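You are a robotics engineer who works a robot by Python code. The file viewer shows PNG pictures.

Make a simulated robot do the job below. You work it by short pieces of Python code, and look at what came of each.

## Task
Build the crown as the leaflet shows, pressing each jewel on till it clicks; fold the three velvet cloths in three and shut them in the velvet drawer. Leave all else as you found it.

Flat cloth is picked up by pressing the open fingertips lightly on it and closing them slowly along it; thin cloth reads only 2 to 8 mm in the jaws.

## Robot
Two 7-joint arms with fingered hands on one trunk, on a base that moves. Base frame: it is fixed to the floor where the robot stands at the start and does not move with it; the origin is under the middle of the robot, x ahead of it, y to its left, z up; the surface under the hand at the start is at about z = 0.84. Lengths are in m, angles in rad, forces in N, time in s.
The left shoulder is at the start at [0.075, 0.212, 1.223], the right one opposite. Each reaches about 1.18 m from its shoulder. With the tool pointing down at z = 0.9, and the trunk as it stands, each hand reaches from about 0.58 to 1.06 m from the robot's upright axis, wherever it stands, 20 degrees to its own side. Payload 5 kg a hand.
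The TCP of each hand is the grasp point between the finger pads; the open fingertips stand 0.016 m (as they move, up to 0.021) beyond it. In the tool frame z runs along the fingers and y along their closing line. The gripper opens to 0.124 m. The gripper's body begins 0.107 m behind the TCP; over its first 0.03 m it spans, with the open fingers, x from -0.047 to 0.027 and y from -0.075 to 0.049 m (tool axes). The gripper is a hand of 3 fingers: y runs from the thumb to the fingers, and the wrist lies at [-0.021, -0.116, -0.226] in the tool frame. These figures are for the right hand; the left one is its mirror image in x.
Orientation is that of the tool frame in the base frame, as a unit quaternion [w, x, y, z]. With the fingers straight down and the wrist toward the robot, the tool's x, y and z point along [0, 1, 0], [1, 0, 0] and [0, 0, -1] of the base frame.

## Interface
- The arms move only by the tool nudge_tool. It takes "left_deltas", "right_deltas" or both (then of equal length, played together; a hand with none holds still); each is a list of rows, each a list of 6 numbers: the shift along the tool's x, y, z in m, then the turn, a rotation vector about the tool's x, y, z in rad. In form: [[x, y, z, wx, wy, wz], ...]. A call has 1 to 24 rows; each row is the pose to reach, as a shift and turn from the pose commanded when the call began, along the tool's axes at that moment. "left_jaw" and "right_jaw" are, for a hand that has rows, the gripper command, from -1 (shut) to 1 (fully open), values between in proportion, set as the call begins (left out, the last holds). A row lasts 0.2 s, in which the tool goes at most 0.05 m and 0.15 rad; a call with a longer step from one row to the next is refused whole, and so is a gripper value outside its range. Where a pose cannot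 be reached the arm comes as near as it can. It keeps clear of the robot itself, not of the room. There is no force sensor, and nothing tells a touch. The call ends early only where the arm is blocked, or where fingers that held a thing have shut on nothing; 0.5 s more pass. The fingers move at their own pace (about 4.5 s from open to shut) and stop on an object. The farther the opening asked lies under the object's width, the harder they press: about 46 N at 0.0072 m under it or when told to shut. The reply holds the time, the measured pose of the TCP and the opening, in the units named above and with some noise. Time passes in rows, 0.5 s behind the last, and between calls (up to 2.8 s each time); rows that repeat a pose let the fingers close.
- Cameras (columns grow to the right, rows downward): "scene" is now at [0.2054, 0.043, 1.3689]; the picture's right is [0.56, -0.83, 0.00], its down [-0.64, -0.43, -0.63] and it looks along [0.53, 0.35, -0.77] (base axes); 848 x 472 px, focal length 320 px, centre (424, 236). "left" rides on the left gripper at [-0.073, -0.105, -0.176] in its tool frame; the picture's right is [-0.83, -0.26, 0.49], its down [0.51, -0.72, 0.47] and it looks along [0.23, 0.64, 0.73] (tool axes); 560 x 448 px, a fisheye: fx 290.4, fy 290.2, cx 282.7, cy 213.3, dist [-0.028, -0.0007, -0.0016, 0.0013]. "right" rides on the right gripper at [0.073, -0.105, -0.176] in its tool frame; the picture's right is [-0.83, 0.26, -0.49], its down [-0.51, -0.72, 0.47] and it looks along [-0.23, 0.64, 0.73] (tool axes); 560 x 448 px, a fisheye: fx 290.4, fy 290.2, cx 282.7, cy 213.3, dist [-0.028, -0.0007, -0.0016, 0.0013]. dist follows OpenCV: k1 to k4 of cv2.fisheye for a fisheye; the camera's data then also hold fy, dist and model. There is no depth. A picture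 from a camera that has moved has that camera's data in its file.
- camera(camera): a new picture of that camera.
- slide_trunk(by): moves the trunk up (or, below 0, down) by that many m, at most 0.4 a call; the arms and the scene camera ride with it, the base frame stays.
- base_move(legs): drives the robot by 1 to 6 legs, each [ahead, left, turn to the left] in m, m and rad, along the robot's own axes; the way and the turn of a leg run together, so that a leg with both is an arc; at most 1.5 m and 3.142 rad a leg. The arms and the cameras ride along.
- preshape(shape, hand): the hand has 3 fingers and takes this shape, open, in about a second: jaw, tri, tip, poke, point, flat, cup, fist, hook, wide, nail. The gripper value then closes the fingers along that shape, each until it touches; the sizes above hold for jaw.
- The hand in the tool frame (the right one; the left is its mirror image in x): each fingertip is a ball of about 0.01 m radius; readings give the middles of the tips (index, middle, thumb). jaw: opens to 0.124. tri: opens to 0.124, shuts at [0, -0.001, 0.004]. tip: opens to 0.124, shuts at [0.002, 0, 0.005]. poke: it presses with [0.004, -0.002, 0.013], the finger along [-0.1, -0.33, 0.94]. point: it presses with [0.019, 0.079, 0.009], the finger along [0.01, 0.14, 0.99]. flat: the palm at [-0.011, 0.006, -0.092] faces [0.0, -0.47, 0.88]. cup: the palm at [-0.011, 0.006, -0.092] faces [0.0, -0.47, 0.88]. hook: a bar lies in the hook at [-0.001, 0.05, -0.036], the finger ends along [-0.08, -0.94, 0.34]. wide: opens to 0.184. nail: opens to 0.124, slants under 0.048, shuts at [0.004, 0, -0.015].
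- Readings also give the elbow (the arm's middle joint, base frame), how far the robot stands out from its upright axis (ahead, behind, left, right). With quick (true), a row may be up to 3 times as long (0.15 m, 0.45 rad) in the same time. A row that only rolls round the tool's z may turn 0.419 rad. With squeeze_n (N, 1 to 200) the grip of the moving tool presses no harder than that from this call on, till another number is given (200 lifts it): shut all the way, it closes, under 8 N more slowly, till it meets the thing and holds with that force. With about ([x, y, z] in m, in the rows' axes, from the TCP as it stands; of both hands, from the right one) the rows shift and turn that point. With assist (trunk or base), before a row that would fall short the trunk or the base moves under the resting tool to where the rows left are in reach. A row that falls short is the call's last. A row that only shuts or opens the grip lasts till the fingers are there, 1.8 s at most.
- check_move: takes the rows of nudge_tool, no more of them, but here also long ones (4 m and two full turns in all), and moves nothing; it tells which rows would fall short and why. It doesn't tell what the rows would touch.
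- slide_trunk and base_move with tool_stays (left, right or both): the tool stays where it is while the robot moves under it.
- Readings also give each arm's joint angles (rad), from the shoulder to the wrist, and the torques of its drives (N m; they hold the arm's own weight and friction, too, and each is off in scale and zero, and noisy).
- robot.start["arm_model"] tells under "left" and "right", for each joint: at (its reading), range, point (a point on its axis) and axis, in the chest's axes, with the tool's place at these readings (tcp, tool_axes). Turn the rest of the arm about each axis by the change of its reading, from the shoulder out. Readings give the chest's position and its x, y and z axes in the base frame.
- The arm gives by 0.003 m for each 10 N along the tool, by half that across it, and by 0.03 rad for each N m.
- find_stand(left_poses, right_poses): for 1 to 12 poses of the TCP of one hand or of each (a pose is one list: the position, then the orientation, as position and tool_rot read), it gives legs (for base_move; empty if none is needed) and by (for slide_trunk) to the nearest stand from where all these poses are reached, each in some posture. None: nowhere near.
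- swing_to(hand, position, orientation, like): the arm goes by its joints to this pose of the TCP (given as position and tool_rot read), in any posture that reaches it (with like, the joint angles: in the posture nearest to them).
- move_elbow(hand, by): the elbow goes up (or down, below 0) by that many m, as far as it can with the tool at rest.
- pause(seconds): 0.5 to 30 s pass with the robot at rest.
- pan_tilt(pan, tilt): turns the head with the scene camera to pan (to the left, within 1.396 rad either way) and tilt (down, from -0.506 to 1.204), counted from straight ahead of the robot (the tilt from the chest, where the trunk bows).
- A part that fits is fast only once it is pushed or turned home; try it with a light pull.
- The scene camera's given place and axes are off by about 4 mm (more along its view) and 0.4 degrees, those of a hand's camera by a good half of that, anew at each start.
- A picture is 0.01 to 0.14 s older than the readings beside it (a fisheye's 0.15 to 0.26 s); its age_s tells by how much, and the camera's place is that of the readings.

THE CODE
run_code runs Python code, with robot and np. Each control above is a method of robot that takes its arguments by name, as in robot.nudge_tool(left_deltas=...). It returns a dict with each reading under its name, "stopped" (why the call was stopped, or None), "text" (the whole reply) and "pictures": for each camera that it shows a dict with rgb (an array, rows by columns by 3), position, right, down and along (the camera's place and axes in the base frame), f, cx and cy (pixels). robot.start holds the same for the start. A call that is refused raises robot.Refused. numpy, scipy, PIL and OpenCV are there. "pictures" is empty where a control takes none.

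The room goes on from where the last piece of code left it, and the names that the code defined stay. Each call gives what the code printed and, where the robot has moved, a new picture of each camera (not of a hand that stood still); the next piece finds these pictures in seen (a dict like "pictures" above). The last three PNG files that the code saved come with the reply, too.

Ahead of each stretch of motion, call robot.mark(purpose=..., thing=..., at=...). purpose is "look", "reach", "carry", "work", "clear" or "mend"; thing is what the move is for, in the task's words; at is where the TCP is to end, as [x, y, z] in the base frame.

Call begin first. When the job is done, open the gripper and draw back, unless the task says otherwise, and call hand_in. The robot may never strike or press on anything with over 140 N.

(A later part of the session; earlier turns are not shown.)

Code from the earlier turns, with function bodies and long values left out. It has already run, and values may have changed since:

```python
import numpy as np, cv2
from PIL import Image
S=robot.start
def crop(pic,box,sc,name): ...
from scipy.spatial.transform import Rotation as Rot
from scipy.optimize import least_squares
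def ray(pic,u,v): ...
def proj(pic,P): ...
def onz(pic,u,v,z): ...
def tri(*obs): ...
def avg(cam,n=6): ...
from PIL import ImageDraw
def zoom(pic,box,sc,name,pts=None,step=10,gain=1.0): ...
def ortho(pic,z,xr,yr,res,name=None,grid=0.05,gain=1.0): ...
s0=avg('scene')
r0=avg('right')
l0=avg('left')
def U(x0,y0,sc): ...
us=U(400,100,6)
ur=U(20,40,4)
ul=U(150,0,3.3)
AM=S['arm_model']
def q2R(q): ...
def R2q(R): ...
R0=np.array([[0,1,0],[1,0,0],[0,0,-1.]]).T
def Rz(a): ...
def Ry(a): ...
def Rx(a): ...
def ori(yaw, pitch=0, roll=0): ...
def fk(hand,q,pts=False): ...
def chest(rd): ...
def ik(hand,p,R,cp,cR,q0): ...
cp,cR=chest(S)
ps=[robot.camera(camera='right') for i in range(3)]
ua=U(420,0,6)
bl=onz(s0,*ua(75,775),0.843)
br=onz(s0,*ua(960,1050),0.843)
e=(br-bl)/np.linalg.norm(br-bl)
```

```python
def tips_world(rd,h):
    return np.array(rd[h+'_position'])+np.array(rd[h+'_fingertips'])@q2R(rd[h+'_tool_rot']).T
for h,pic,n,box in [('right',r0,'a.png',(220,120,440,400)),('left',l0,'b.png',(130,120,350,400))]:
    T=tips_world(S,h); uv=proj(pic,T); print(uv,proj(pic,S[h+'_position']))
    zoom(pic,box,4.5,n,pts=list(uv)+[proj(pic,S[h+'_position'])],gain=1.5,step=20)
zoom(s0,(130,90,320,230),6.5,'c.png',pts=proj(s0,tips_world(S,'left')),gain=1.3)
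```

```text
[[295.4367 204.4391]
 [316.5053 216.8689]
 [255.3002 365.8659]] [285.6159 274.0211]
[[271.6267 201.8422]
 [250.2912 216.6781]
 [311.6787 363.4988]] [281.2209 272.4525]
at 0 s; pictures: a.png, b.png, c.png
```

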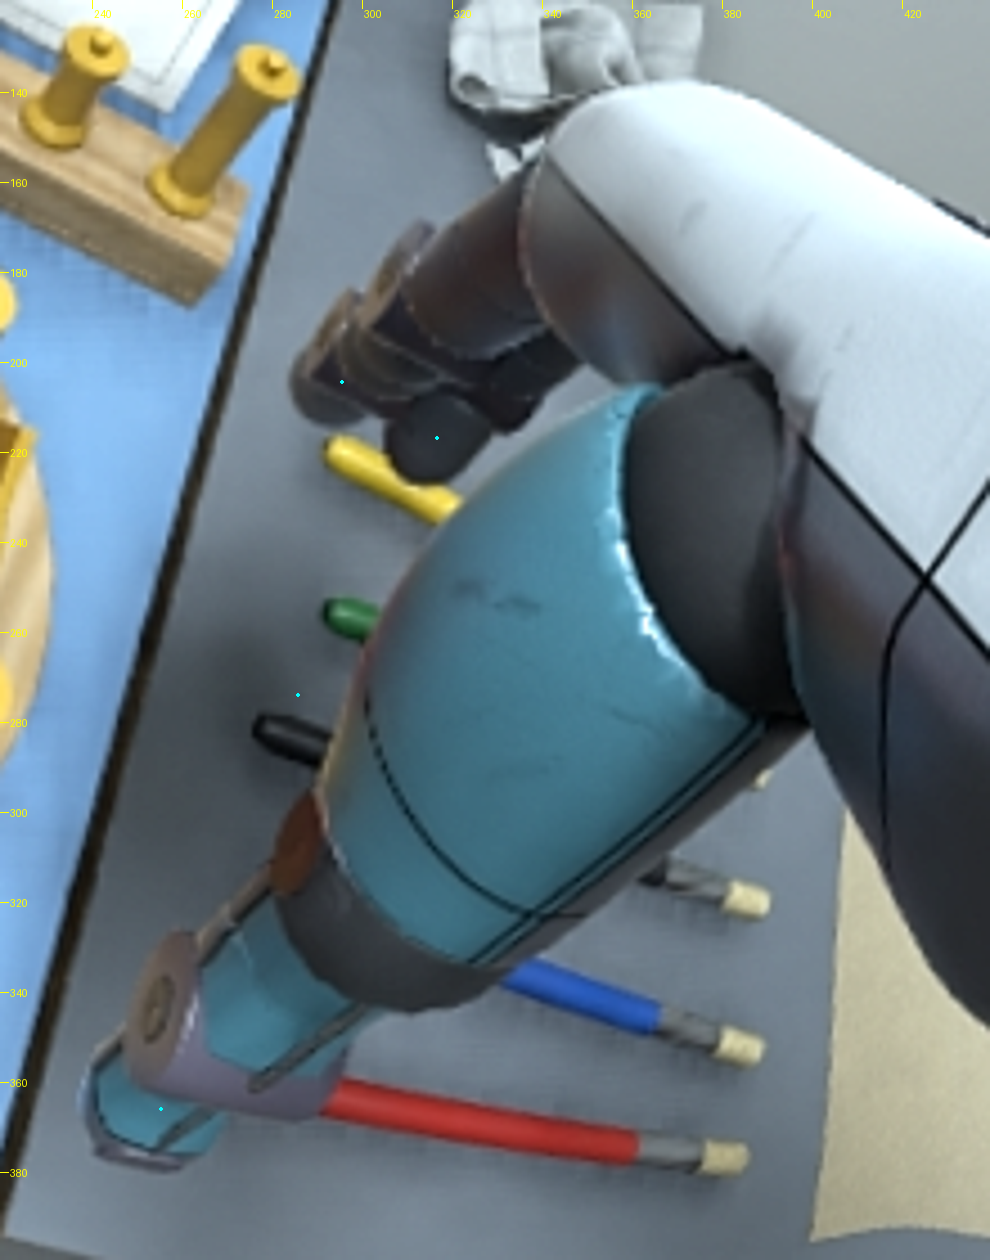

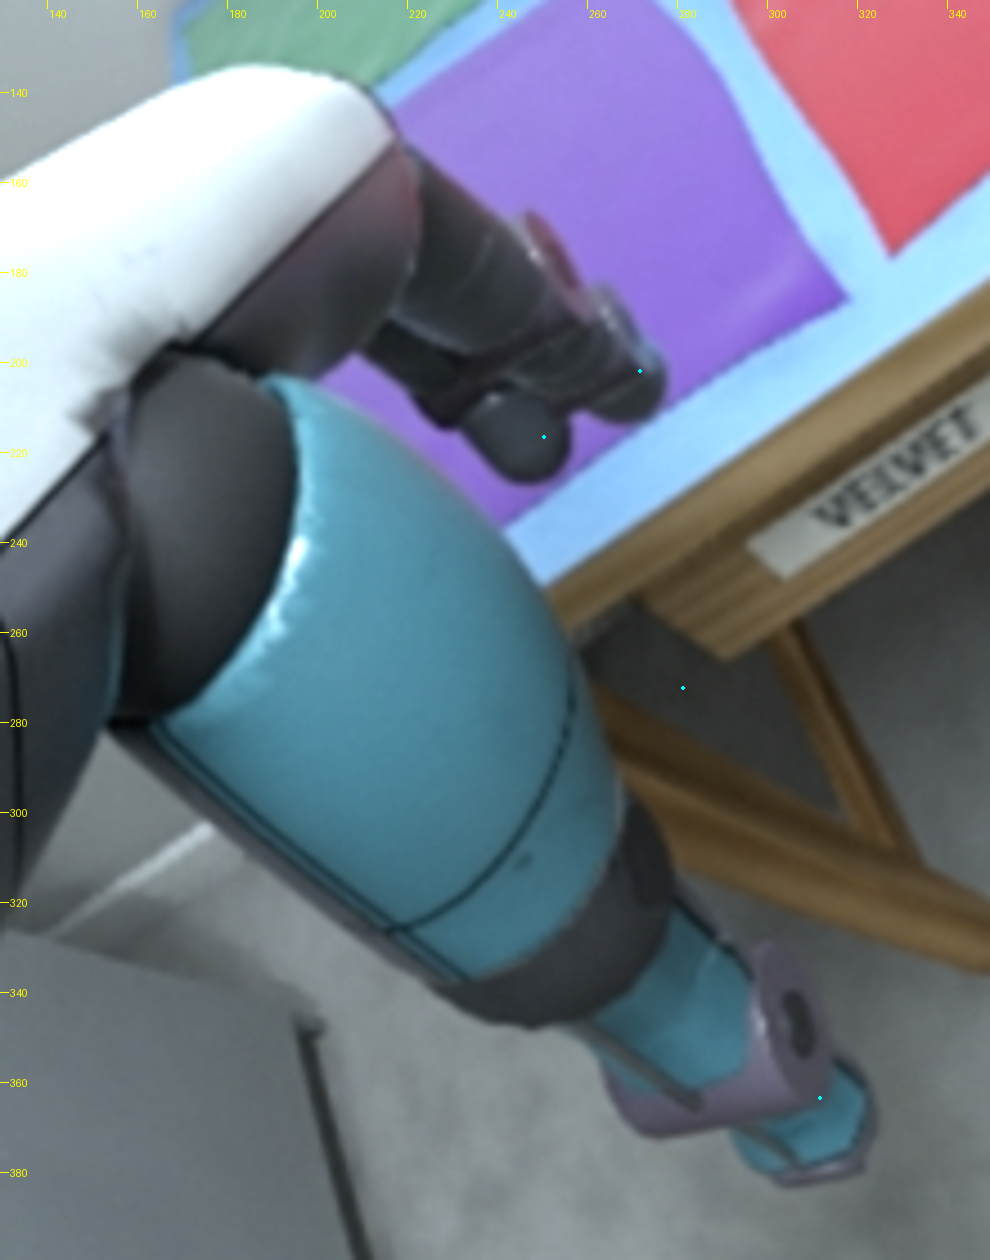

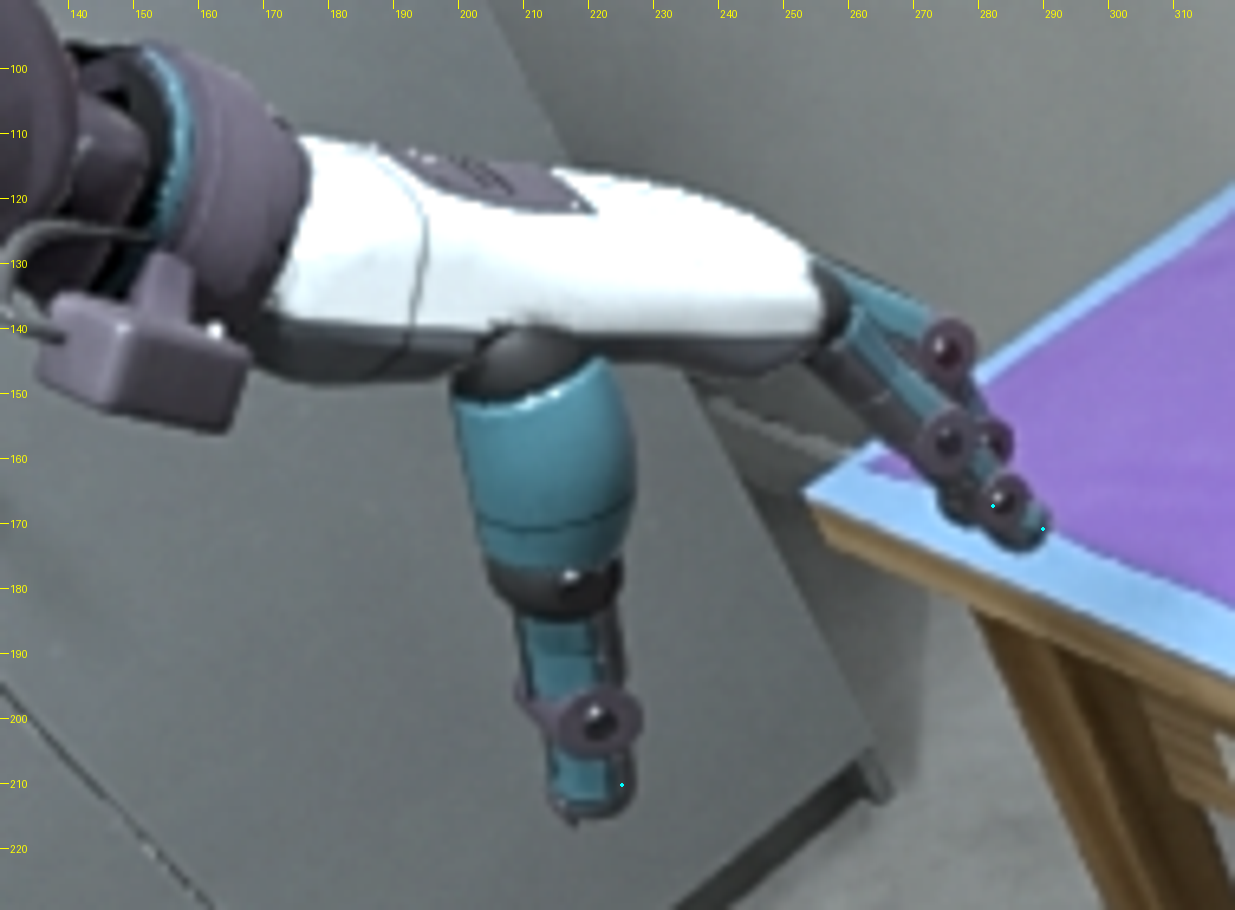

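```python
from scipy.interpolate import PchipInterpolator
from scipy.spatial.transform import Slerp
RD={k:v for k,v in S.items() if k not in('pictures','arm_model')}
CMD={h:[np.array(S[h+'_position']),q2R(S[h+'_tool_rot'])] for h in ['left','right']}
LOG=[]
def upd(r):
    global RD
    RD={**RD,**{k:v for k,v in r.items() if k!='pictures'}}; LOG.append(RD)
def meas(h): return np.array(RD[h+'_position']),q2R(RD[h+'_tool_rot'])
def sync(*hs):
    for h in hs or ['left','right']: CMD[h]=list(meas(h))
def jaw(w): return float(np.clip(2*w/0.124-1,-1,1))
def dense(h,wps):
    p0,Rc=CMD[h]; P=[p0];Rs=[Rc]
    for w in wps:
        if isinstance(w,tuple): P.append(np.array(w[0],float));Rs.append(w[1])
        else: P.append(np.array(w,float));Rs.append(Rs[-1])
    P=np.array(P); RR=Rot.from_matrix(np.array(Rs))
    seg=[max(np.linalg.norm(P[i+1]-P[i]),(RR[i].inv()*RR[i+1]).magnitude()/3,1e-6) for i in range(len(P)-1)]
    s=np.r_[0,np.cumsum(seg)]; u=np.linspace(0,s[-1],400)
    Pd=PchipInterpolator(s,P)(u) if len(P)>2 else P[0]+(P[1]-P[0])*(u/s[-1])[:,None]
    Rd=Slerp(s,RR)(np.clip(u,0,s[-1]))
    c=np.r_[0,np.cumsum(np.maximum(np.maximum(np.linalg.norm(np.diff(Pd,axis=0),axis=1),(Rd[:-1].inv()*Rd[1:]).magnitude()/3),1e-9))]
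    return c,Pd,Rd
def ease(n):
    if n<=2: w=np.ones(n)
    else:
        w=np.ones(n); w[0]=.55; w[-1]=.45
        if n>=6: w[1]=.9; w[-2]=.75; w[-1]=.35
    return np.cumsum(w)/w.sum(), 1/w.sum()
def plan(paths,step=0.044,n=None):
    D={h:dense(h,w) for h,w in paths.items()}
    L=max(d[0][-1] for d in D.values())
    m=1
    while ease(m)[1]*L>step: m+=1
    n=max(m,n or 1); fr=ease(n)[0]; out={}
    for h,(c,Pd,Rd) in D.items():
        x=np.clip(fr*c[-1],0,c[-1]); P=np.stack([np.interp(x,c,Pd[:,i]) for i in range(3)],1); R=Slerp(c,Rd)(x).as_matrix()
        out[h]=list(zip(P,R))
    return out
def torows(h,poses):
    p0,Rc=CMD[h]
    return [[float(x) for x in np.r_[Rc.T@(p-p0),Rot.from_matrix(Rc.T@R).as_rotvec()]] for p,R in poses]
def status(hs=('left','right')):
    for h in hs:
        p,R=meas(h); print(h,'pos',p,'err mm',(p-CMD[h][0])*1000,'rot err deg',np.degrees(Rot.from_matrix(R@CMD[h][1].T).as_rotvec()).round(2),'open',RD[h+'_opening'])
def play(poses,jaws={},quiet=False,**kw):
    N=len(next(iter(poses.values())))
    for i in range(0,N,24):
        a={h+'_deltas':torows(h,ps[i:i+24]) for h,ps in poses.items()}
        if i==0:
            for h,v in jaws.items(): a[h+'_jaw']=v
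        r=robot.nudge_tool(**a,**kw); upd(r)
        for h,ps in poses.items(): CMD[h]=[np.array(ps[i:i+24][-1][0]),ps[i:i+24][-1][1]]
        if r['stopped']:
            print('STOPPED',r['stopped']); print(r['text']); break
    if not quiet: print('t',RD['t']); status(poses.keys())
    return r
def go(left=None,right=None,lj=None,rj=None,step=0.044,n=None,hold=0,check=False,**kw):
    paths={h:w for h,w in (('left',left),('right',right)) if w is not None}
    poses=plan(paths,step,n)
    for h in poses: poses[h]+= [poses[h][-1]]*hold
    if check:
        N=len(next(iter(poses.values()))); k=max(1,int(np.ceil(N/24)))
        r=robot.check_move(**{h+'_deltas':torows(h,ps[::-1][::k][::-1]) for h,ps in poses.items()}); print(N,'rows:',r['text']); return r
    return play(poses,{h:v for h,v in (('left',lj),('right',rj)) if v is not None},**kw)
def mark(p,t,at): robot.mark(purpose=p,thing=t,at=[float(x) for x in at])
RS=ori(15)
r=go(left=[([0.74,0.42,0.94],ori(-45))],right=[([0.76,0.08,1.02],ori(6)),([0.86,0.195,1.015],RS)],check=True)
for h,p,R in [('right',[0.625,0.13,0.97],RS),('right',[0.625,0.13,1.02],RS),('right',[0.69,0.05,0.94],RS),('right',[0.675,0.22,0.94],RS),('right',[0.87,0.245,0.88],RS),('left',[0.74,0.42,0.94],ori(-45)),('left',[0.625,0.13,1.0],ori(-45)),('left',[0.69,0.05,0.97],ori(-45)),('left',[0.86,0.5,0.855],ori(-20))]:
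    print(h,p,ik(h,p,R,cp,cR,S[h+'_joint angles']))
```

```text
10 rows: every row is in reach
left fingertips at the last pose, as now bent (base frame): [[0.784, 0.363, 0.936], [0.801, 0.381, 0.935], [0.689, 0.471, 0.938]]
right fingertips at the last pose, as now bent (base frame): [[0.926, 0.222, 1.011], [0.934, 0.198, 1.01], [0.79, 0.176, 1.013]]
right [0.625, 0.13, 0.97] (array([ 1.7288,  0.3603, -1.2911,  2.073 ,  0.7235, -1.6822,  1.2469]), np.float64(3.872552653606736e-07), np.float64(2.604842736881491e-06))
right [0.625, 0.13, 1.02] (array([ 1.789 ,  0.3447, -1.2382,  2.0736,  0.8011, -1.7339,  1.2397]), np.float64(4.918480174480008e-07), np.float64(4.65694952964376e-06))
right [0.69, 0.05, 0.94] (array([ 1.6903,  0.5242, -1.2688,  2.0131,  0.7343, -1.5119,  1.0966]), np.float64(6.914244055490564e-07), np.float64(8.042936491134444e-06))
right [0.675, 0.22, 0.94] (array([ 1.7321,  0.1781, -1.3402,  1.8078,  0.6639, -1.5957,  1.2131]), np.float64(1.5041553216029506e-06), np.float64(6.0592571443632544e-06))
right [0.87, 0.245, 0.88] (array([ 1.7505,  0.0129, -1.3274,  1.1658,  0.6914, -1.2291,  0.9018]), np.float64(6.556035195923097e-06), np.float64(2.9958719613004134e-05))
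left [0.74, 0.42, 0.94] (array([ 1.051 ,  0.645 ,  0.0531,  1.6618,  1.0935, -1.7185, -0.5899]), np.float64(6.659012870744318e-06), np.float64(4.895374268159246e-05))
left [0.625, 0.13, 1.0] (array([ 1.0735,  0.378 , -0.1994,  2.1978,  0.8901, -1.9232, -0.0259]), np.float64(5.188823202524987e-06), np.float64(4.6896813347272094e-05))
left [0.69, 0.05, 0.97] (array([ 1.1181,  0.2075, -0.3014,  2.016 ,  0.6881, -1.8564, -0.1008]), np.float64(4.821390841136926e-06), np.float64(4.5988919307975957e-05))
left [0.86, 0.5, 0.855] (array([ 1.1633,  0.5412,  0.0512,  1.2852,  0.7502, -1.445 , -0.504 ]), np.float64(9.21335622198489e-06), np.float64(5.5329131446130725e-05))
at 0 s; pictures: scene
```

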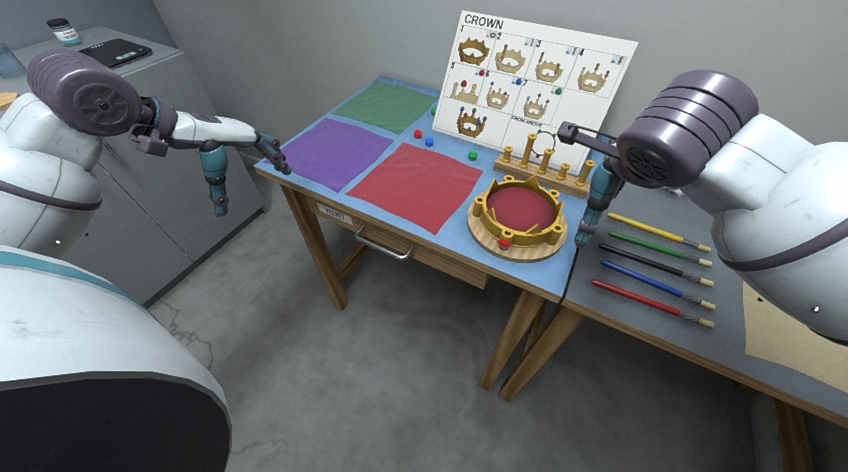

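```python
mark('reach','tall spike',[0.86,0.195,1.01])
r=robot.preshape(shape='tri',hand='right'); upd(r); print(r['right_fingertips'],r['right_opening'])
r=go(left=[([0.58,0.50,0.96],ori(-22)),([0.74,0.41,0.93],ori(-45))],right=[([0.76,0.08,1.015],ori(6)),([0.86,0.195,1.01],RS)],lj=jaw(0.05),rj=jaw(0.04),n=12)
print(r['text'])
```

```text
[[0.0129, 0.0715, 0.0041], [-0.0117, 0.072, 0.0045], [0.0, -0.0727, 0.0018]] 0.1227
t 4.2
left pos [0.7405 0.4098 0.9299] err mm [ 0.5 -0.2 -0.1] rot err deg [0.12 0.3  0.18] open 0.0494
right pos [0.8597 0.1951 1.0106] err mm [-0.3  0.1  0.6] rot err deg [ 0.16  0.02 -0.3 ] open 0.0384
t: 4.2
left_position: [0.7405, 0.4098, 0.9299]
left_tool_rot: [-0.002, 0.923, 0.384, -0.002]
left_opening: 0.0494
left_shape: jaw
left_fingertips: [[-0.0077, 0.034, 0.0052], [0.0155, 0.034, 0.0049], [0.0, -0.0356, 0.0038]]
left_joint angles: [-0.475, 2.04, 0.611, 1.672, 2.232, -0.585, -0.677]
left_joint torques: [35.99, 14.33, 18.16, -3.82, 0.72, 0.76, -0.16]
left_elbow: [0.286, 0.629, 1.33]
right_position: [0.8597, 0.1951, 1.0106]
right_tool_rot: [-0.001, 0.611, 0.792, 0.001]
right_opening: 0.0384
right_shape: tri
right_fingertips: [[0.012, 0.03, 0.0044], [-0.0129, 0.0301, 0.0041], [0.0, -0.0313, 0.0041]]
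right_joint angles: [1.862, 0.117, -1.232, 1.34, 0.796, -1.403, 0.874]
right_joint torques: [47.89, -3.19, 16.82, 2.32, -1.58, 1.92, 0.36]
right_elbow: [0.5471, -0.2339, 1.1359]
left joints allow a turn about the tool's z of: [2.618, -0.524]
right joints allow a turn about the tool's z of: [1.745, -1.745]
trunk travel left (down, up): [-0.418, 0.146]
robot x, y, heading: [0.0025, 0.0034, -0.003]
stands out: [0.94, 0.26, 0.72, 0.32]
chest position: [0.058, -0.0001, 1.2321]
chest axes: [[0.8789, -0.0001, -0.477], [0.0001, 1.0, 0.0], [0.477, -0.0001, 0.8789]]
head pan, tilt: [0.592, 0.883]
at 4 s; pictures: scene, right, left
```

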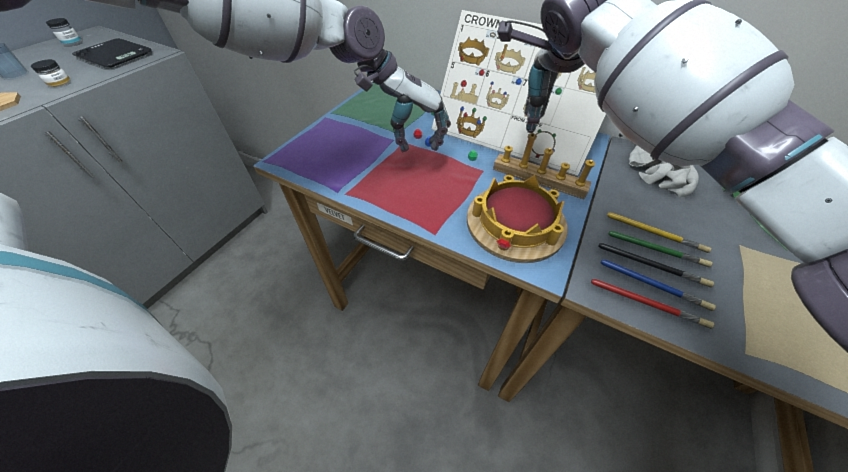

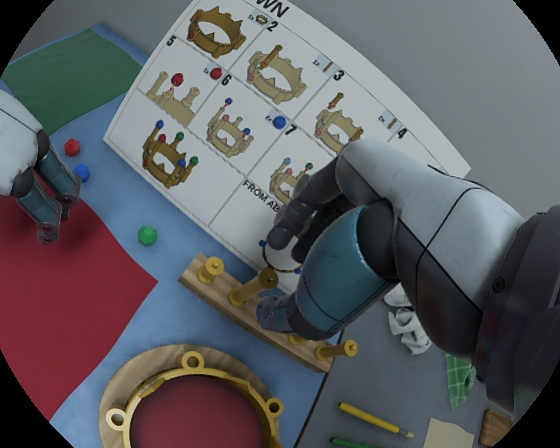

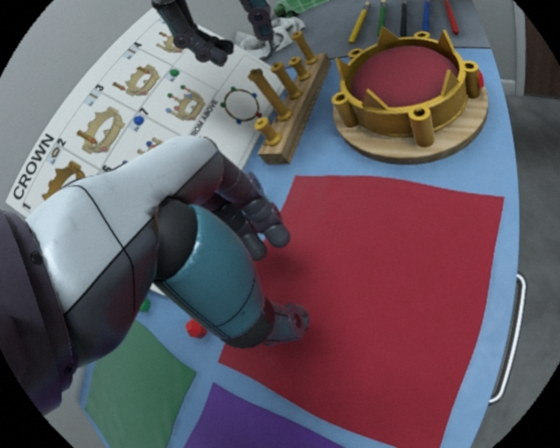

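```python
PICS={}
def snap(tag,cams=('right','left','scene'),n=6):
    for c in cams:
        q=avg(c,n); q['cam']=c; q['rd']=RD; PICS[c[0]+str(tag)]=q; globals()[c[0]+str(tag)]=q
for q,c in((s0,'scene'),(r0,'right'),(l0,'left')): q['cam']=c;q['rd']=LOG[0] if False else S;PICS[c[0]+'0']=q
snap(1)
zoom(r1,(120,0,400,230),5,'a.png',step=20,gain=1.2)
zoom(r1,(90,220,370,448),5,'b.png',step=20,gain=1.3)
zoom(l1,(130,0,500,180),3.8,'c.png',step=20,gain=1.1)
```

```text
at 4 s; pictures: a.png, b.png, c.png
```

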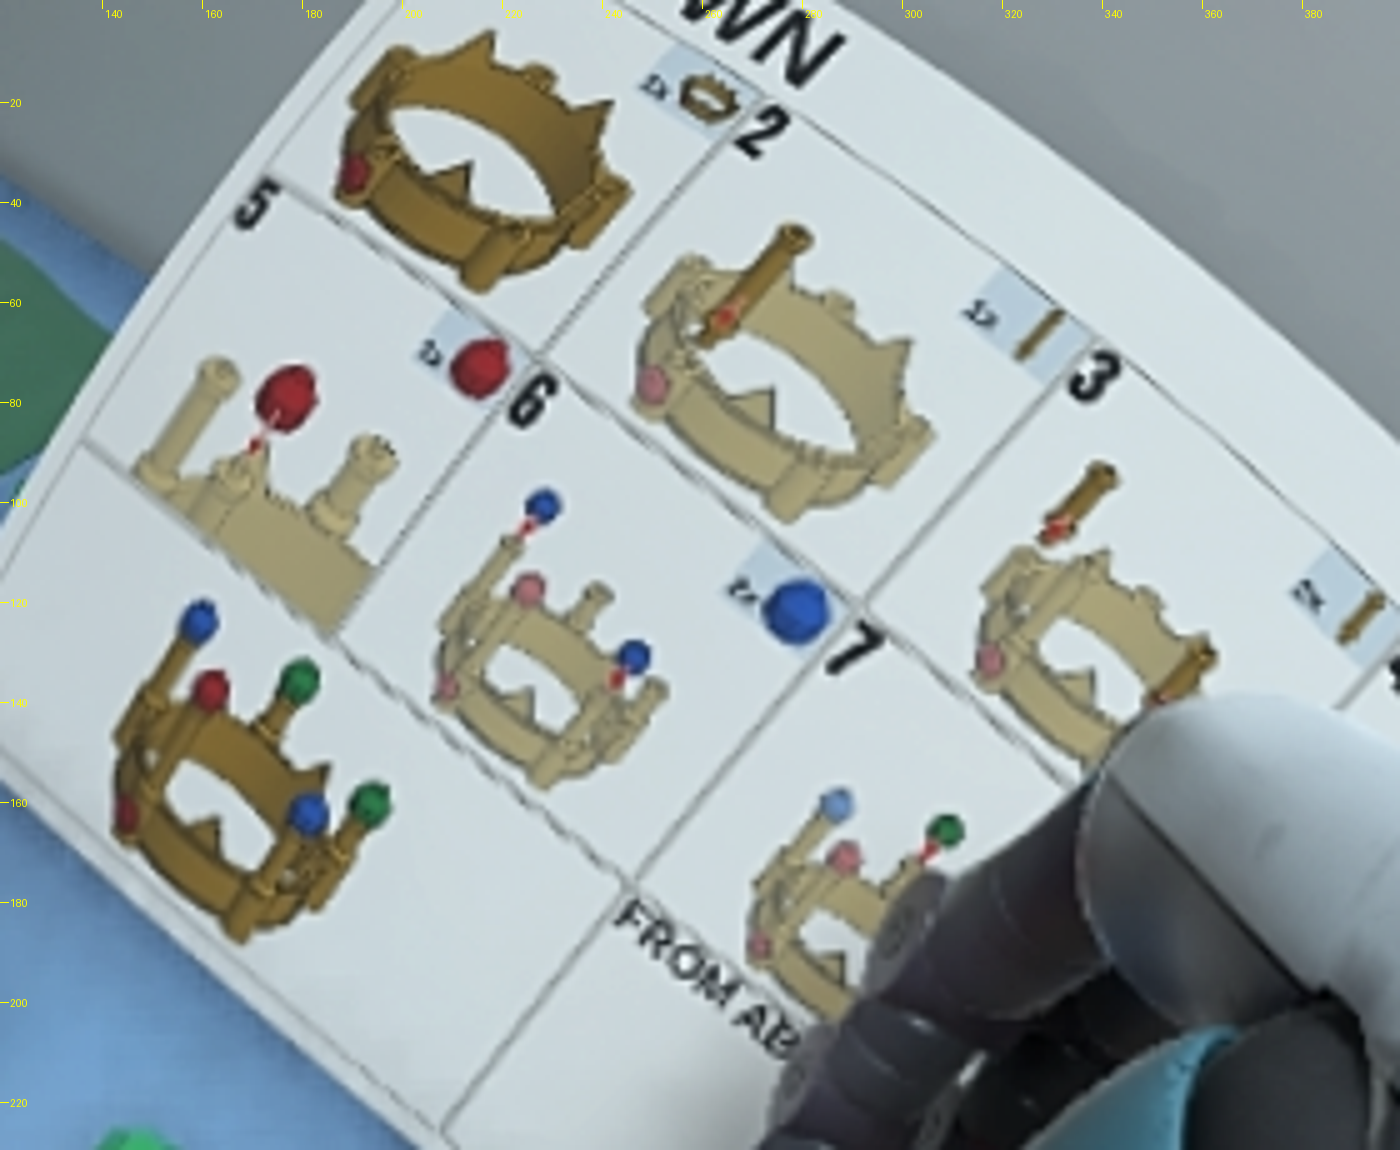

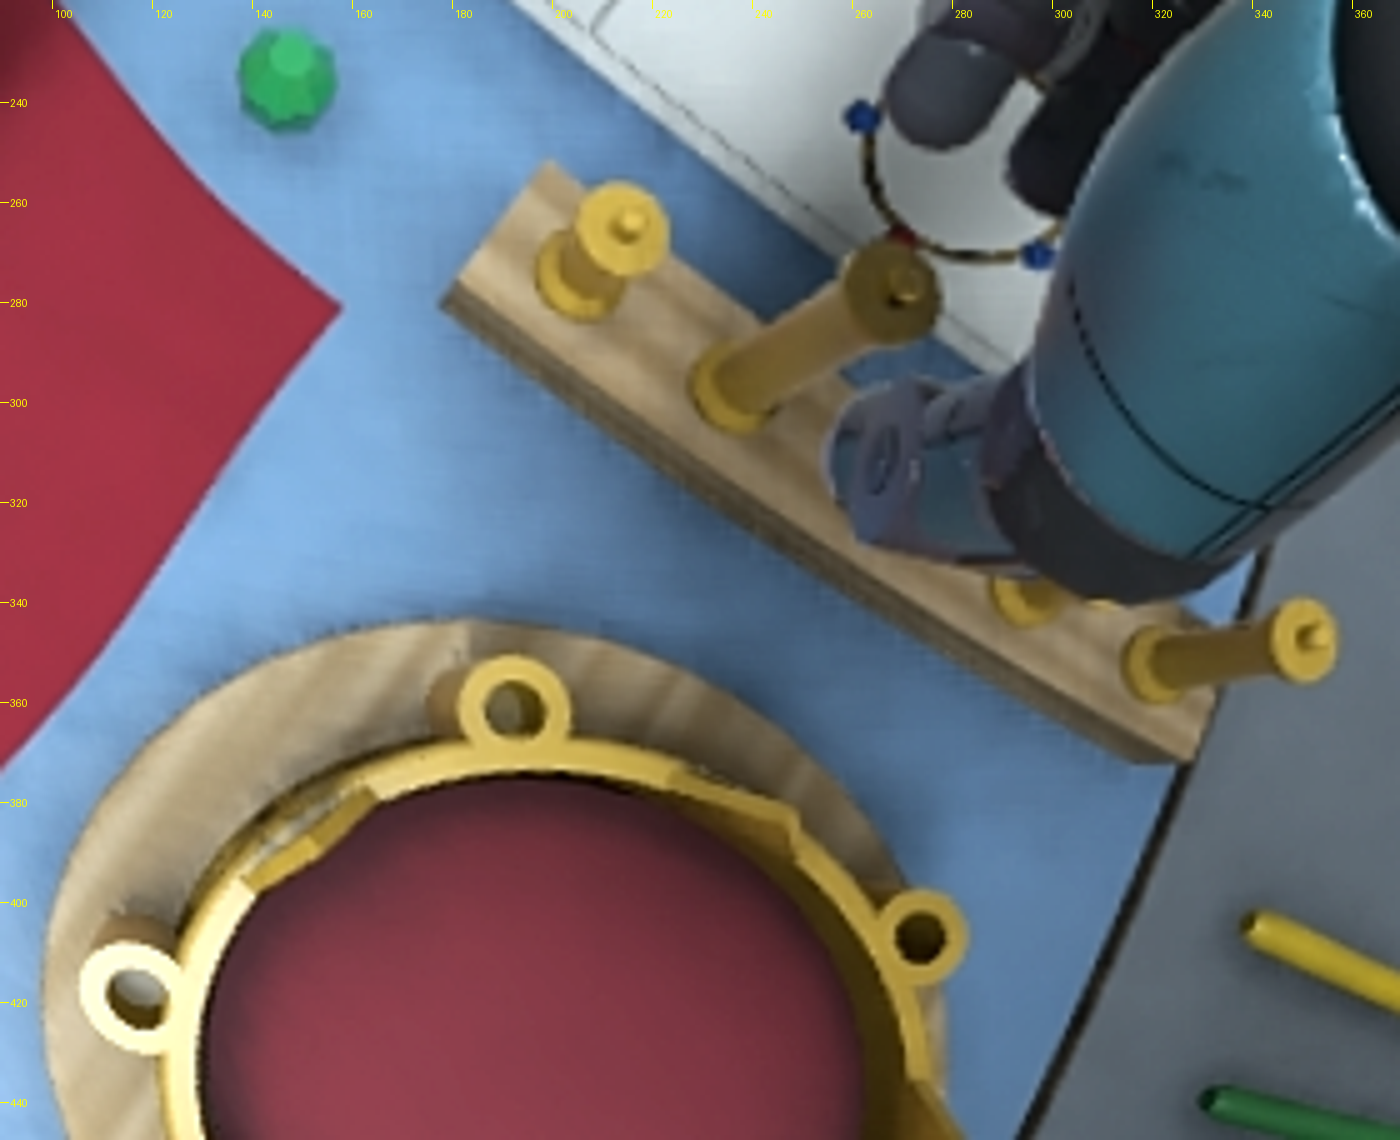

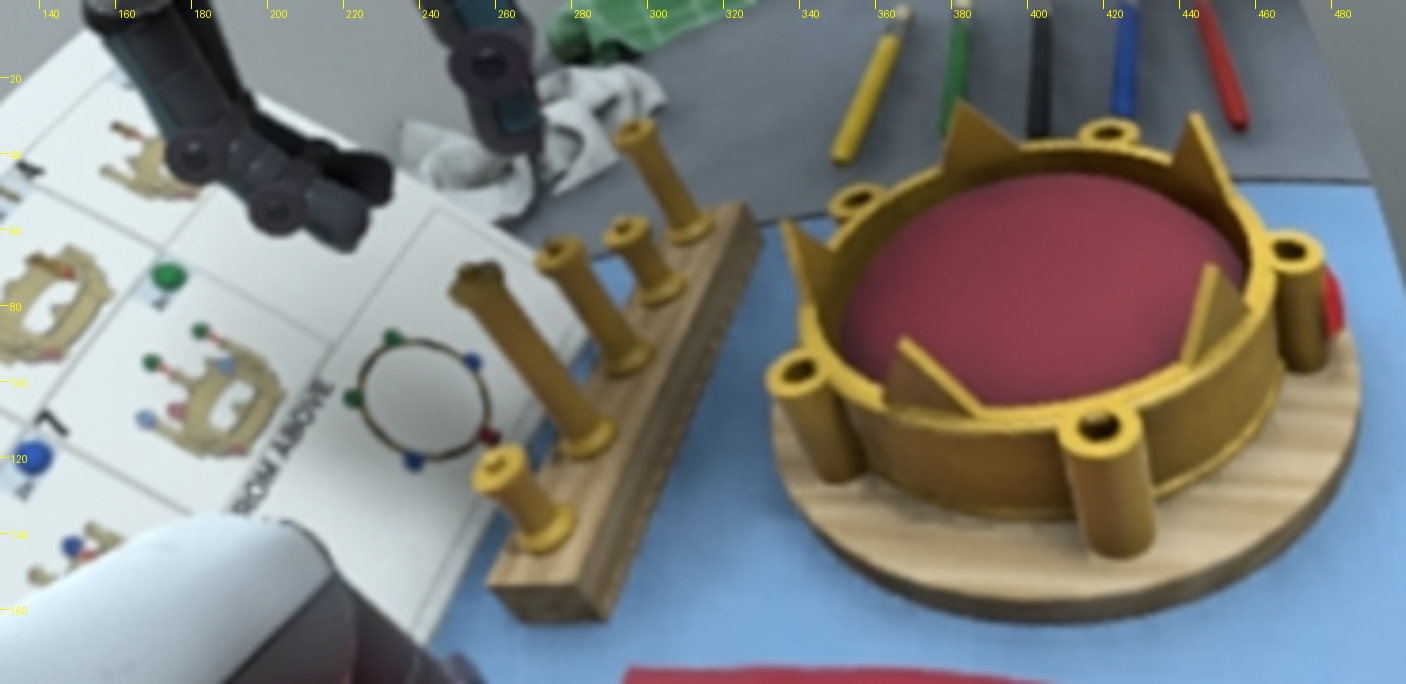

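```python
ur1=U(90,220,5); ul1=U(130,0,3.8)
OBS={}  # (pic,name)->(u,v,sigma)
def ob(t,u,sg=0.6,**k):
    for n,xy in k.items(): OBS[(t,n)]=(*u(*xy),sg)
ob('s0',us,F=(646,797),L=(477,599),BL=(654,468),BR=(923,559),R=(944,768),t1=(652,292),t2=(794,219),t3=(892,308),t4=(993,395),t5=(1140,380),c1=(499,427),c2=(214,812),c3=(15,253),rk=(560,415))
ob('r0',ur,F=(349,1008),L=(185,630),BL=(467,423),BR=(775,583),R=(765,931),t1=(538,189),t2=(694,130),t3=(791,250),t4=(885,367),t5=(1037,386),c1=(369,324),rk=(433,317))
ob('l0',ul,F=(1131,70),L=(953,86),BL=(866,31),c1=(740,130),c2=(1033,290),c3=(414,331))
ob('r1',ur1,L=(136,988),BL=(514,711),BR=(921,937),t1=(622,228),t2=(892,291),t5=(1303,639),c1=(343,308),rk=(439,307))
ob('l1',ul1,F=(1291,250),L=(1099,427),BL=(799,373),BR=(859,200),R=(1109,132),t1=(499,468),t2=(476,279),t3=(559,252),t4=(626,231),t5=(635,133),c1=(626,668),rk=(606,622))
CAL={c:np.zeros(6) for c in ['right','left','scene']}
def corr(pic,cal=None,extra=None):
    x=CAL[pic['cam']] if cal is None else cal
    Rc=np.array([pic['right'],pic['down'],pic['along']]).T
    u,_,vt=np.linalg.svd(Rc); Rc=u@vt
    p=np.array(pic['position'])+Rc@x[:3]; Rc=Rc@Rot.from_rotvec(x[3:]).as_matrix()
    if extra is not None:
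        p=p+extra[:3]; Rc=Rot.from_rotvec(extra[3:]).as_matrix()@Rc
    q=dict(pic); q['position']=p;q['right'],q['down'],q['along']=Rc.T
    return q
SK=['F','R','BR','BL','L']
def pent(c): # cx,cy,z,rad,ang
    return {n:np.array([c[0]+c[3]*np.cos(c[4]+i*2*np.pi/5),c[1]+c[3]*np.sin(c[4]+i*2*np.pi/5),c[2]]) for i,n in enumerate(SK)}
PTS={};EX={};CR=np.array([0.71,0.14,0.895,0.09,np.radians(185)])
ARMW={'right':(0.0012,0.003),'left':(0.003,0.005),'scene':(0.001,0.002)}
def BA(verbose=True):
    global CR
    tags=sorted({t for t,n in OBS}); names=sorted({n for t,n in OBS if n not in SK})
    for n in names:
        if n not in PTS:
            o=[(corr(PICS[t]),*OBS[(t,m)][:2]) for t,m in OBS if m==n]; PTS[n]=tri(*o)[0]
    cams=['right','left','scene']
    x0=np.r_[np.concatenate([CAL[c] for c in cams]),CR,np.concatenate([EX.get(t,np.zeros(6)) for t in tags]),np.concatenate([PTS[n] for n in names])]
    by={t:[n for tt,n in OBS if tt==t] for t in tags}
    def un(x):
        cal={c:x[6*i:6*i+6] for i,c in enumerate(cams)}; cr=x[18:23]; k=23
        ex={t:x[k+6*i:k+6*i+6] for i,t in enumerate(tags)}; k+=6*len(tags)
        P={n:x[k+3*i:k+3*i+3] for i,n in enumerate(names)}; P.update(pent(cr)); return cal,cr,ex,P
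    def f(x,rep=False):
        cal,cr,ex,P=un(x); res=[]
        for t in tags:
            pic=corr(PICS[t],cal[PICS[t]['cam']],ex[t]); o=np.array([OBS[(t,n)] for n in by[t]])
            e=proj(pic,np.array([P[n] for n in by[t]]))-o[:,:2]; res.append((e/o[:,2:]).ravel())
            if rep: print(t,'ex mm',(ex[t][:3]*1000).round(1),'deg',np.degrees(ex[t][3:]).round(2),{n:tuple(a.round(1).tolist()) for n,a in zip(by[t],e) if np.abs(a).max()>0.45},'rms',np.sqrt((e**2).mean()).round(2))
            w=ARMW[PICS[t]['cam']]; res.append(ex[t]/np.repeat(w,3))
        for c in cams: res.append(cal[c]/(np.repeat([0.004,0.007],3) if c=='scene' else np.repeat([0.0025,0.004],3)))
        for g in EXTRA: res.append(g(cal,cr,ex,P))
        return np.concatenate(res)
    r=least_squares(f,x0,loss='soft_l1',f_scale=2,x_scale=0.001)
    cal,CR,ex,P=un(r.x); CAL.update(cal);EX.update(ex);PTS.update(P)
    if verbose:
        f(r.x,True)
        for c in cams: print(c,(CAL[c][:3]*1000).round(1),np.degrees(CAL[c][3:]).round(2))
        print('crown',CR[:4],np.degrees(CR[4]))
        for n in P: print(n,P[n],end='; ')
        print()
EXTRA=[]
def C(t): return corr(PICS[t],None,EX.get(t))
BA()
```

```text
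l0 ex mm [0.  1.3 0.9] deg [ 0.03 -0.13  0.05] {} rms 0.22
l1 ex mm [ 0.5 -1.7 -4.1] deg [0.08 0.33 0.3 ] {'c1': (0.6, 0.0)} rms 0.23
r0 ex mm [-0.1  0.7 -0.1] deg [ 0.03  0.   -0.07] {'F': (-0.4, -0.6), 'BL': (0.0, 0.5)} rms 0.22
r1 ex mm [-0.  -0.4  0.4] deg [-0.03 -0.01  0.01] {'L': (-0.2, 0.9), 'BL': (0.0, -0.8)} rms 0.34
s0 ex mm [-0.  -0.1  0.1] deg [-0.01 -0.02 -0.01] {'c1': (0.6, -0.3)} rms 0.2
right [-0.6 -0.7 -1.8] [-0.05  0.06  0.07]
left [0.3 0.2 2.2] [-0.16  0.   -0.19]
scene [ 1.8  0.2 -1.8] [ 0.19  0.3  -0.02]
crown [0.718  0.1358 0.8945 0.087 ] 185.2034147199169
c1 [0.8406 0.2772 0.8399]; c2 [0.5878 0.2641 0.8392]; c3 [0.8238 0.5257 0.8417]; rk [0.8584 0.2597 0.8409]; t1 [0.8802 0.2388 0.9005]; t2 [0.8845 0.192  0.9494]; t3 [0.8879 0.1466 0.925 ]; t4 [0.8926 0.1003 0.9002]; t5 [0.897  0.0542 0.9239]; F [0.6314 0.1279 0.8945]; R [0.6987 0.051  0.8945]; BR [0.7927 0.0913 0.8945]; BL [0.7834 0.1931 0.8945]; L [0.6837 0.2158 0.8945];
at 4 s; pictures: none, as the robot has not moved
```

```python
from scipy.ndimage import gaussian_filter1d, map_coordinates
def samp(pic,P):
    uv=proj(pic,P); im=pic['rgb'].astype(float)
    return np.stack([map_coordinates(im[...,k],[uv[...,1],uv[...,0]],order=3,mode='nearest',prefilter=True) for k in range(3)],-1)
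def circ(pic,c,r,w=0.002,sign=0,n=48,fixr=False,mask=None):
    c=np.array(c,float); th=np.linspace(0,2*np.pi,n,endpoint=False); D=np.stack([np.cos(th),np.sin(th),0*th],1)
    for it in range(3):
        rr=r+np.linspace(-w,w,41); P=c+D[:,None,:]*rr[None,:,None]
        I=samp(pic,P); Y=I@np.array([.4,.5,.1])
        if sign: g=sign*np.gradient(Y,axis=1)
        else: g=np.linalg.norm(np.gradient(I,axis=1),axis=2)
        g=gaussian_filter1d(g,1.5,axis=1); k=g.argmax(1); gm=g.max(1); ok=(k>1)&(k<39)&(gm>0.25*np.median(gm))
        if mask is not None: ok&=mask(np.degrees(th))
        E=c+D*rr[k][:,None]; W=np.sqrt(np.clip(gm/np.median(gm),0,1.3))[ok]
        f=lambda x:(np.linalg.norm(E[ok,:2]-x[:2],axis=1)-(r if fixr else x[2]))*W*1000
        s=least_squares(f,np.r_[c[:2],r],loss='cauchy',f_scale=0.25,x_scale=0.001); c[:2]=s.x[:2]
        if not fixr: r=s.x[2]
        w=max(w*.7,0.0012)
    return c,r,float(np.median(np.abs(s.fun))),E[ok]
def patches(items,name,half=0.018,res=0.00015,cols=6,gain=1.2):
    tiles=[]
    for pic,c,E,lab in items:
        im=ortho(pic,c[2],(c[0]-half,c[0]+half),(c[1]-half,c[1]+half),res)
        N=int(2*half/res)-1; I=Image.fromarray(np.clip(im[:N,:N]*float(gain),0,255).astype(np.uint8)); d=ImageDraw.Draw(I)
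        for e in list(E)+[c]:
            X=(c[1]+half-e[1])/res;Yy=(c[0]+half-e[0])/res; d.ellipse([X-1,Yy-1,X+1,Yy+1],fill=(0,255,255))
        d.text((2,2),lab,fill=(255,0,0)); tiles.append(np.array(I))
    while len(tiles)%cols: tiles.append(tiles[0]*0)
    Image.fromarray(np.vstack([np.hstack(tiles[i:i+cols]) for i in range(0,len(tiles),cols)])).save(name)
items=[];it2=[]
for t in ['r0','r1','l1']:
    pic=C(t)
    for n in SK:
        if (t,n) in OBS:
            ci,ri,ei,Ei=circ(pic,PTS[n],0.0055,sign=1); co,ro,eo,Eo=circ(pic,PTS[n],0.0105)
            print(t,n,'in',((ci-PTS[n])*1000)[:2].round(2),round(ri*1000,2),round(ei,2),'out',((co-PTS[n])*1000)[:2].round(2),round(ro*1000,2),round(eo,2))
            items.append((pic,PTS[n],list(Ei)+list(Eo),t+n))
    for n in ['t1','t2','t3','t4','t5']:
        if (t,n) in OBS:
            co,ro,eo,Eo=circ(pic,PTS[n],0.009)
            print(t,n,((co-PTS[n])*1000)[:2].round(2),round(ro*1000,2),round(eo,2)); it2.append((pic,PTS[n],Eo,t+n))
patches(items,'a.png');patches(it2,'b.png')
```

```text
r0 F in [ 0.03 -0.45] 6.3 0.06 out [ 0.33 -0.41] 11.73 0.1
r0 R in [-0.   -0.16] 6.21 0.12 out [ 0.02 -0.1 ] 11.62 0.2
r0 BR in [-0.27  0.25] 6.17 0.24 out [-0.61  0.22] 11.72 0.18
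r0 BL in [0.44 0.11] 6.19 0.09 out [0.25 0.19] 11.59 0.15
r0 L in [ 0.22 -0.08] 6.36 0.06 out [ 0.46 -0.45] 11.93 0.22
r0 t1 [1.51 0.52] 10.45 0.22
r0 t2 [-0.83 -0.32] 8.72 0.25
r0 t3 [ 1.37 -0.26] 10.54 0.15
r0 t4 [ 1.14 -0.14] 10.47 0.21
r0 t5 [-0.21 -0.23] 9.1 0.3
r1 BR in [-0.63 -0.12] 6.24 0.08 out [-0.69 -0.06] 11.61 0.12
r1 BL in [-0.57 -0.7 ] 6.35 0.11 out [-0.65 -0.77] 11.65 0.15
r1 L in [-0.63 -1.27] 6.36 0.08 out [-0.58 -1.32] 11.69 0.12
r1 t1 [ 0.53 -0.26] 10.65 0.16
r1 t2 [ 0.4  -0.46] 10.6 0.22
r1 t5 [ 0.29 -0.64] 10.5 0.17
l1 F in [0.16 0.58] 5.55 0.16 out [0.92 0.68] 12.08 0.17
l1 R in [0.21 0.76] 5.58 0.12 out [ 0.28 -0.31] 11.74 0.15
l1 BR in [-0.   -0.11] 5.58 0.13 out [ 0.08 -0.12] 11.65 0.21
l1 BL in [-0.06 -0.11] 5.65 0.06 out [-0.41 -0.67] 12.16 0.2
l1 L in [ 0.16 -0.21] 5.95 0.11 out [ 0.14 -0.4 ] 12.08 0.2
l1 t1 [ 0.18 -0.39] 10.61 0.19
l1 t2 [0.85 0.11] 10.05 0.19
l1 t3 [-0.73  0.58] 8.74 0.21
l1 t4 [0.49 0.85] 9.41 0.16
l1 t5 [ 0.09 -0.32] 9.06 0.24
at 4 s; pictures: a.png, b.png
```

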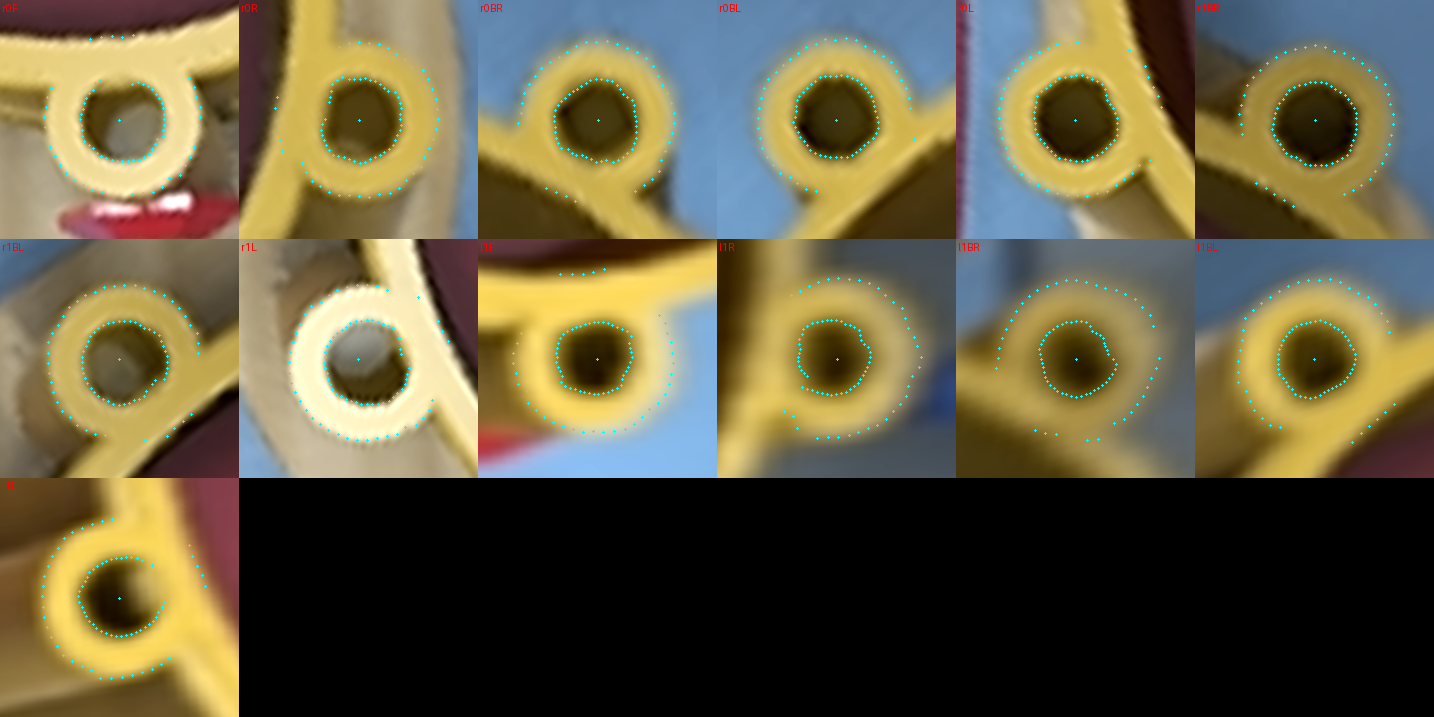

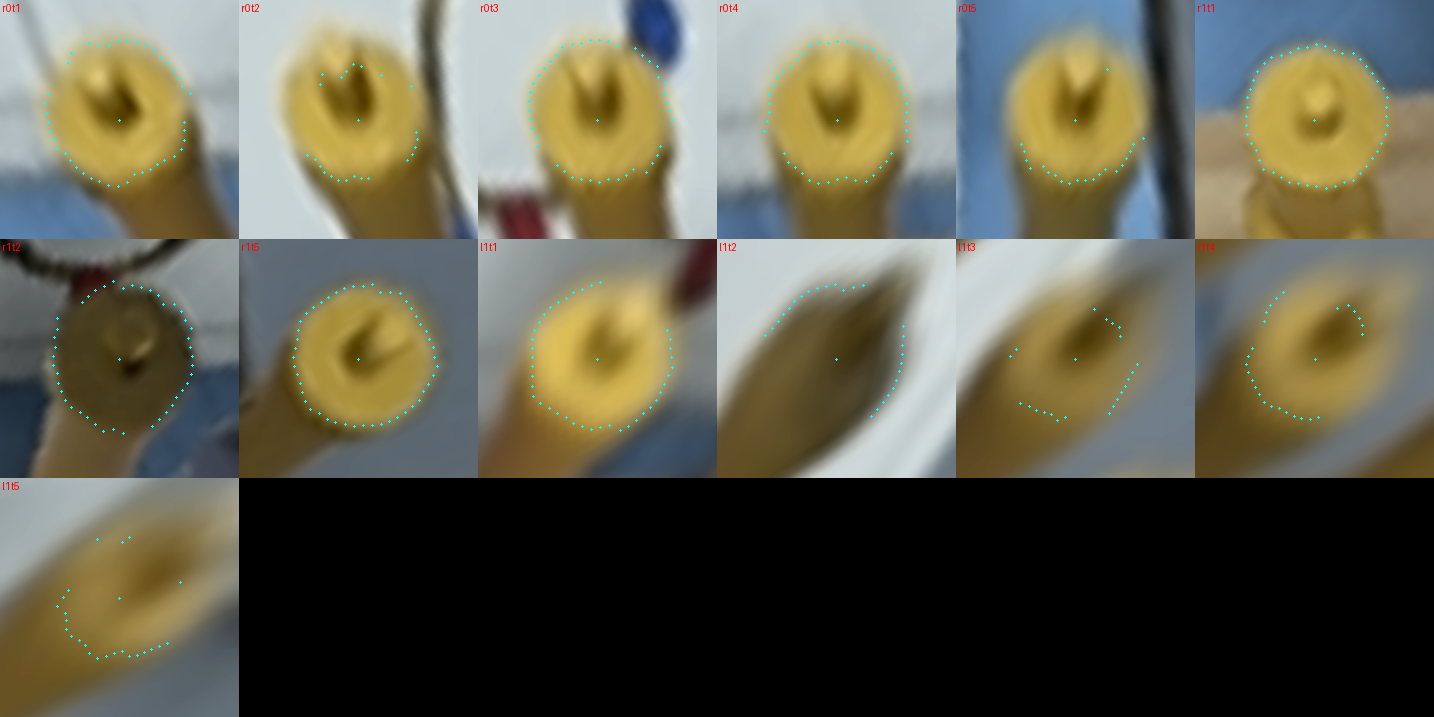

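```python
def auto_sock(t,names):
    pic=C(t)
    for n in names:
        ci,ri,ei,Ei=circ(pic,PTS[n],0.006,sign=1)
        OBS[(t,n)]=(*proj(pic,ci),0.25)
for t in ['r0','r1','l1']: auto_sock(t,[n for n in SK if (t,n) in OBS])
it2=[]
for t,ns in [('r0',['t1','t2','t3','t4','t5']),('r1',['t1','t2','t5']),('l1',['t1'])]:
    pic=C(t)
    for n in ns:
        c0=PTS[n]+([0.0012,0,0] if t=='r0' else 0)
        co,ro,eo,Eo=circ(pic,c0,0.0105,fixr=True); OBS[(t,n)]=(*proj(pic,co),0.3); it2.append((pic,co,Eo,t+n))
for n in ['t2','t3','t4','t5']: OBS[('l1',n)]=(*OBS[('l1',n)][:2],1.0)
def ballfit(pic,c,rpx,a0,a1,w=3):
    th=np.radians(np.linspace(a0,a1,30));D=np.stack([np.cos(th),np.sin(th)],1);c=np.array(c,float)
    im=pic['rgb'].astype(float)
    for it in range(2):
        rr=rpx+np.linspace(-w,w,41);uv=c+D[:,None]*rr[None,:,None]
        I=np.stack([map_coordinates(im[...,k],[uv[...,1],uv[...,0]],order=3) for k in range(3)],-1)
        k=gaussian_filter1d(np.linalg.norm(np.gradient(I,axis=1),axis=2),1.5,axis=1).argmax(1);E=c+D*rr[k][:,None]
        s=least_squares(lambda x:np.linalg.norm(E-x[:2],axis=1)-x[2],np.r_[c,rpx],loss='cauchy',f_scale=.3);c=s.x[:2];rpx=s.x[2]
    return c,rpx
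cr_,rr_=ballfit(r0,(316.4,216.4),10.5,0,200);cl_,rl_=ballfit(l0,(246.6,216.6),10.5,-20,170);print(cr_,rr_,cl_,rl_)
TIPO=[('r0',tips_world(S,'right')[1],cr_),('l0',tips_world(S,'left')[1],cl_)]
EXTRA=[lambda cal,cr,ex,P:np.concatenate([(proj(corr(PICS[t],cal[PICS[t]['cam']]),p)-uv)/0.8 for t,p,uv in TIPO])]
BA()
patches(it2,'b.png')
T=tips_world(RD,'right')
zoom(r1,(220,190,340,340),8,'a.png',pts=proj(corr(r1),T),gain=1.6)
zoom(l1,(140,0,320,160),7,'c.png',pts=proj(C('l1'),T),gain=1.5)
```

```text
[314.9243 217.173 ] 10.519666023014366 [246.4799 216.9695] 10.276418947718534
l0 ex mm [0.1 1.3 1.4] deg [ 0.01 -0.14  0.08] {'c1': (-0.5, 0.2)} rms 0.24
l1 ex mm [ 1.8 -1.7 -2.5] deg [0.08 0.31 0.37] {'t2': (-0.6, -0.1), 'c1': (0.6, 0.0)} rms 0.21
r0 ex mm [-0.2  0.4  0.1] deg [-0.    0.01 -0.04] {} rms 0.13
r1 ex mm [-0.1 -0.1 -0.1] deg [-0.13  0.02 -0.04] {} rms 0.12
s0 ex mm [-0.  -0.2  0.1] deg [-0.02 -0.03 -0.01] {'BL': (-0.1, 0.5), 'c1': (0.5, -0.1), 'rk': (-0.5, 0.4)} rms 0.22
right [-0.  -1.  -1.5] [-0.19  0.25 -0.04]
left [ 2.5 -1.   2.4] [-0.15  0.1  -0.25]
scene [ 2.3  0.4 -2. ] [ 0.16  0.43 -0.12]
crown [0.7179 0.1336 0.8955 0.0866] 185.2729788831584
c1 [0.8408 0.2747 0.84  ]; c2 [0.5879 0.2615 0.84  ]; c3 [0.8238 0.5228 0.8417]; rk [0.8586 0.2573 0.841 ]; t1 [0.8805 0.2365 0.9013]; t2 [0.8846 0.1902 0.9506]; t3 [0.8884 0.1442 0.9257]; t4 [0.893  0.0981 0.9012]; t5 [0.8968 0.0525 0.9257]; F [0.6316 0.1257 0.8955]; R [0.6988 0.0491 0.8955]; BR [0.7924 0.0894 0.8955]; BL [0.783  0.1908 0.8955]; L [0.6837 0.2132 0.8955];
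at 4 s; pictures: b.png, a.png, c.png
```

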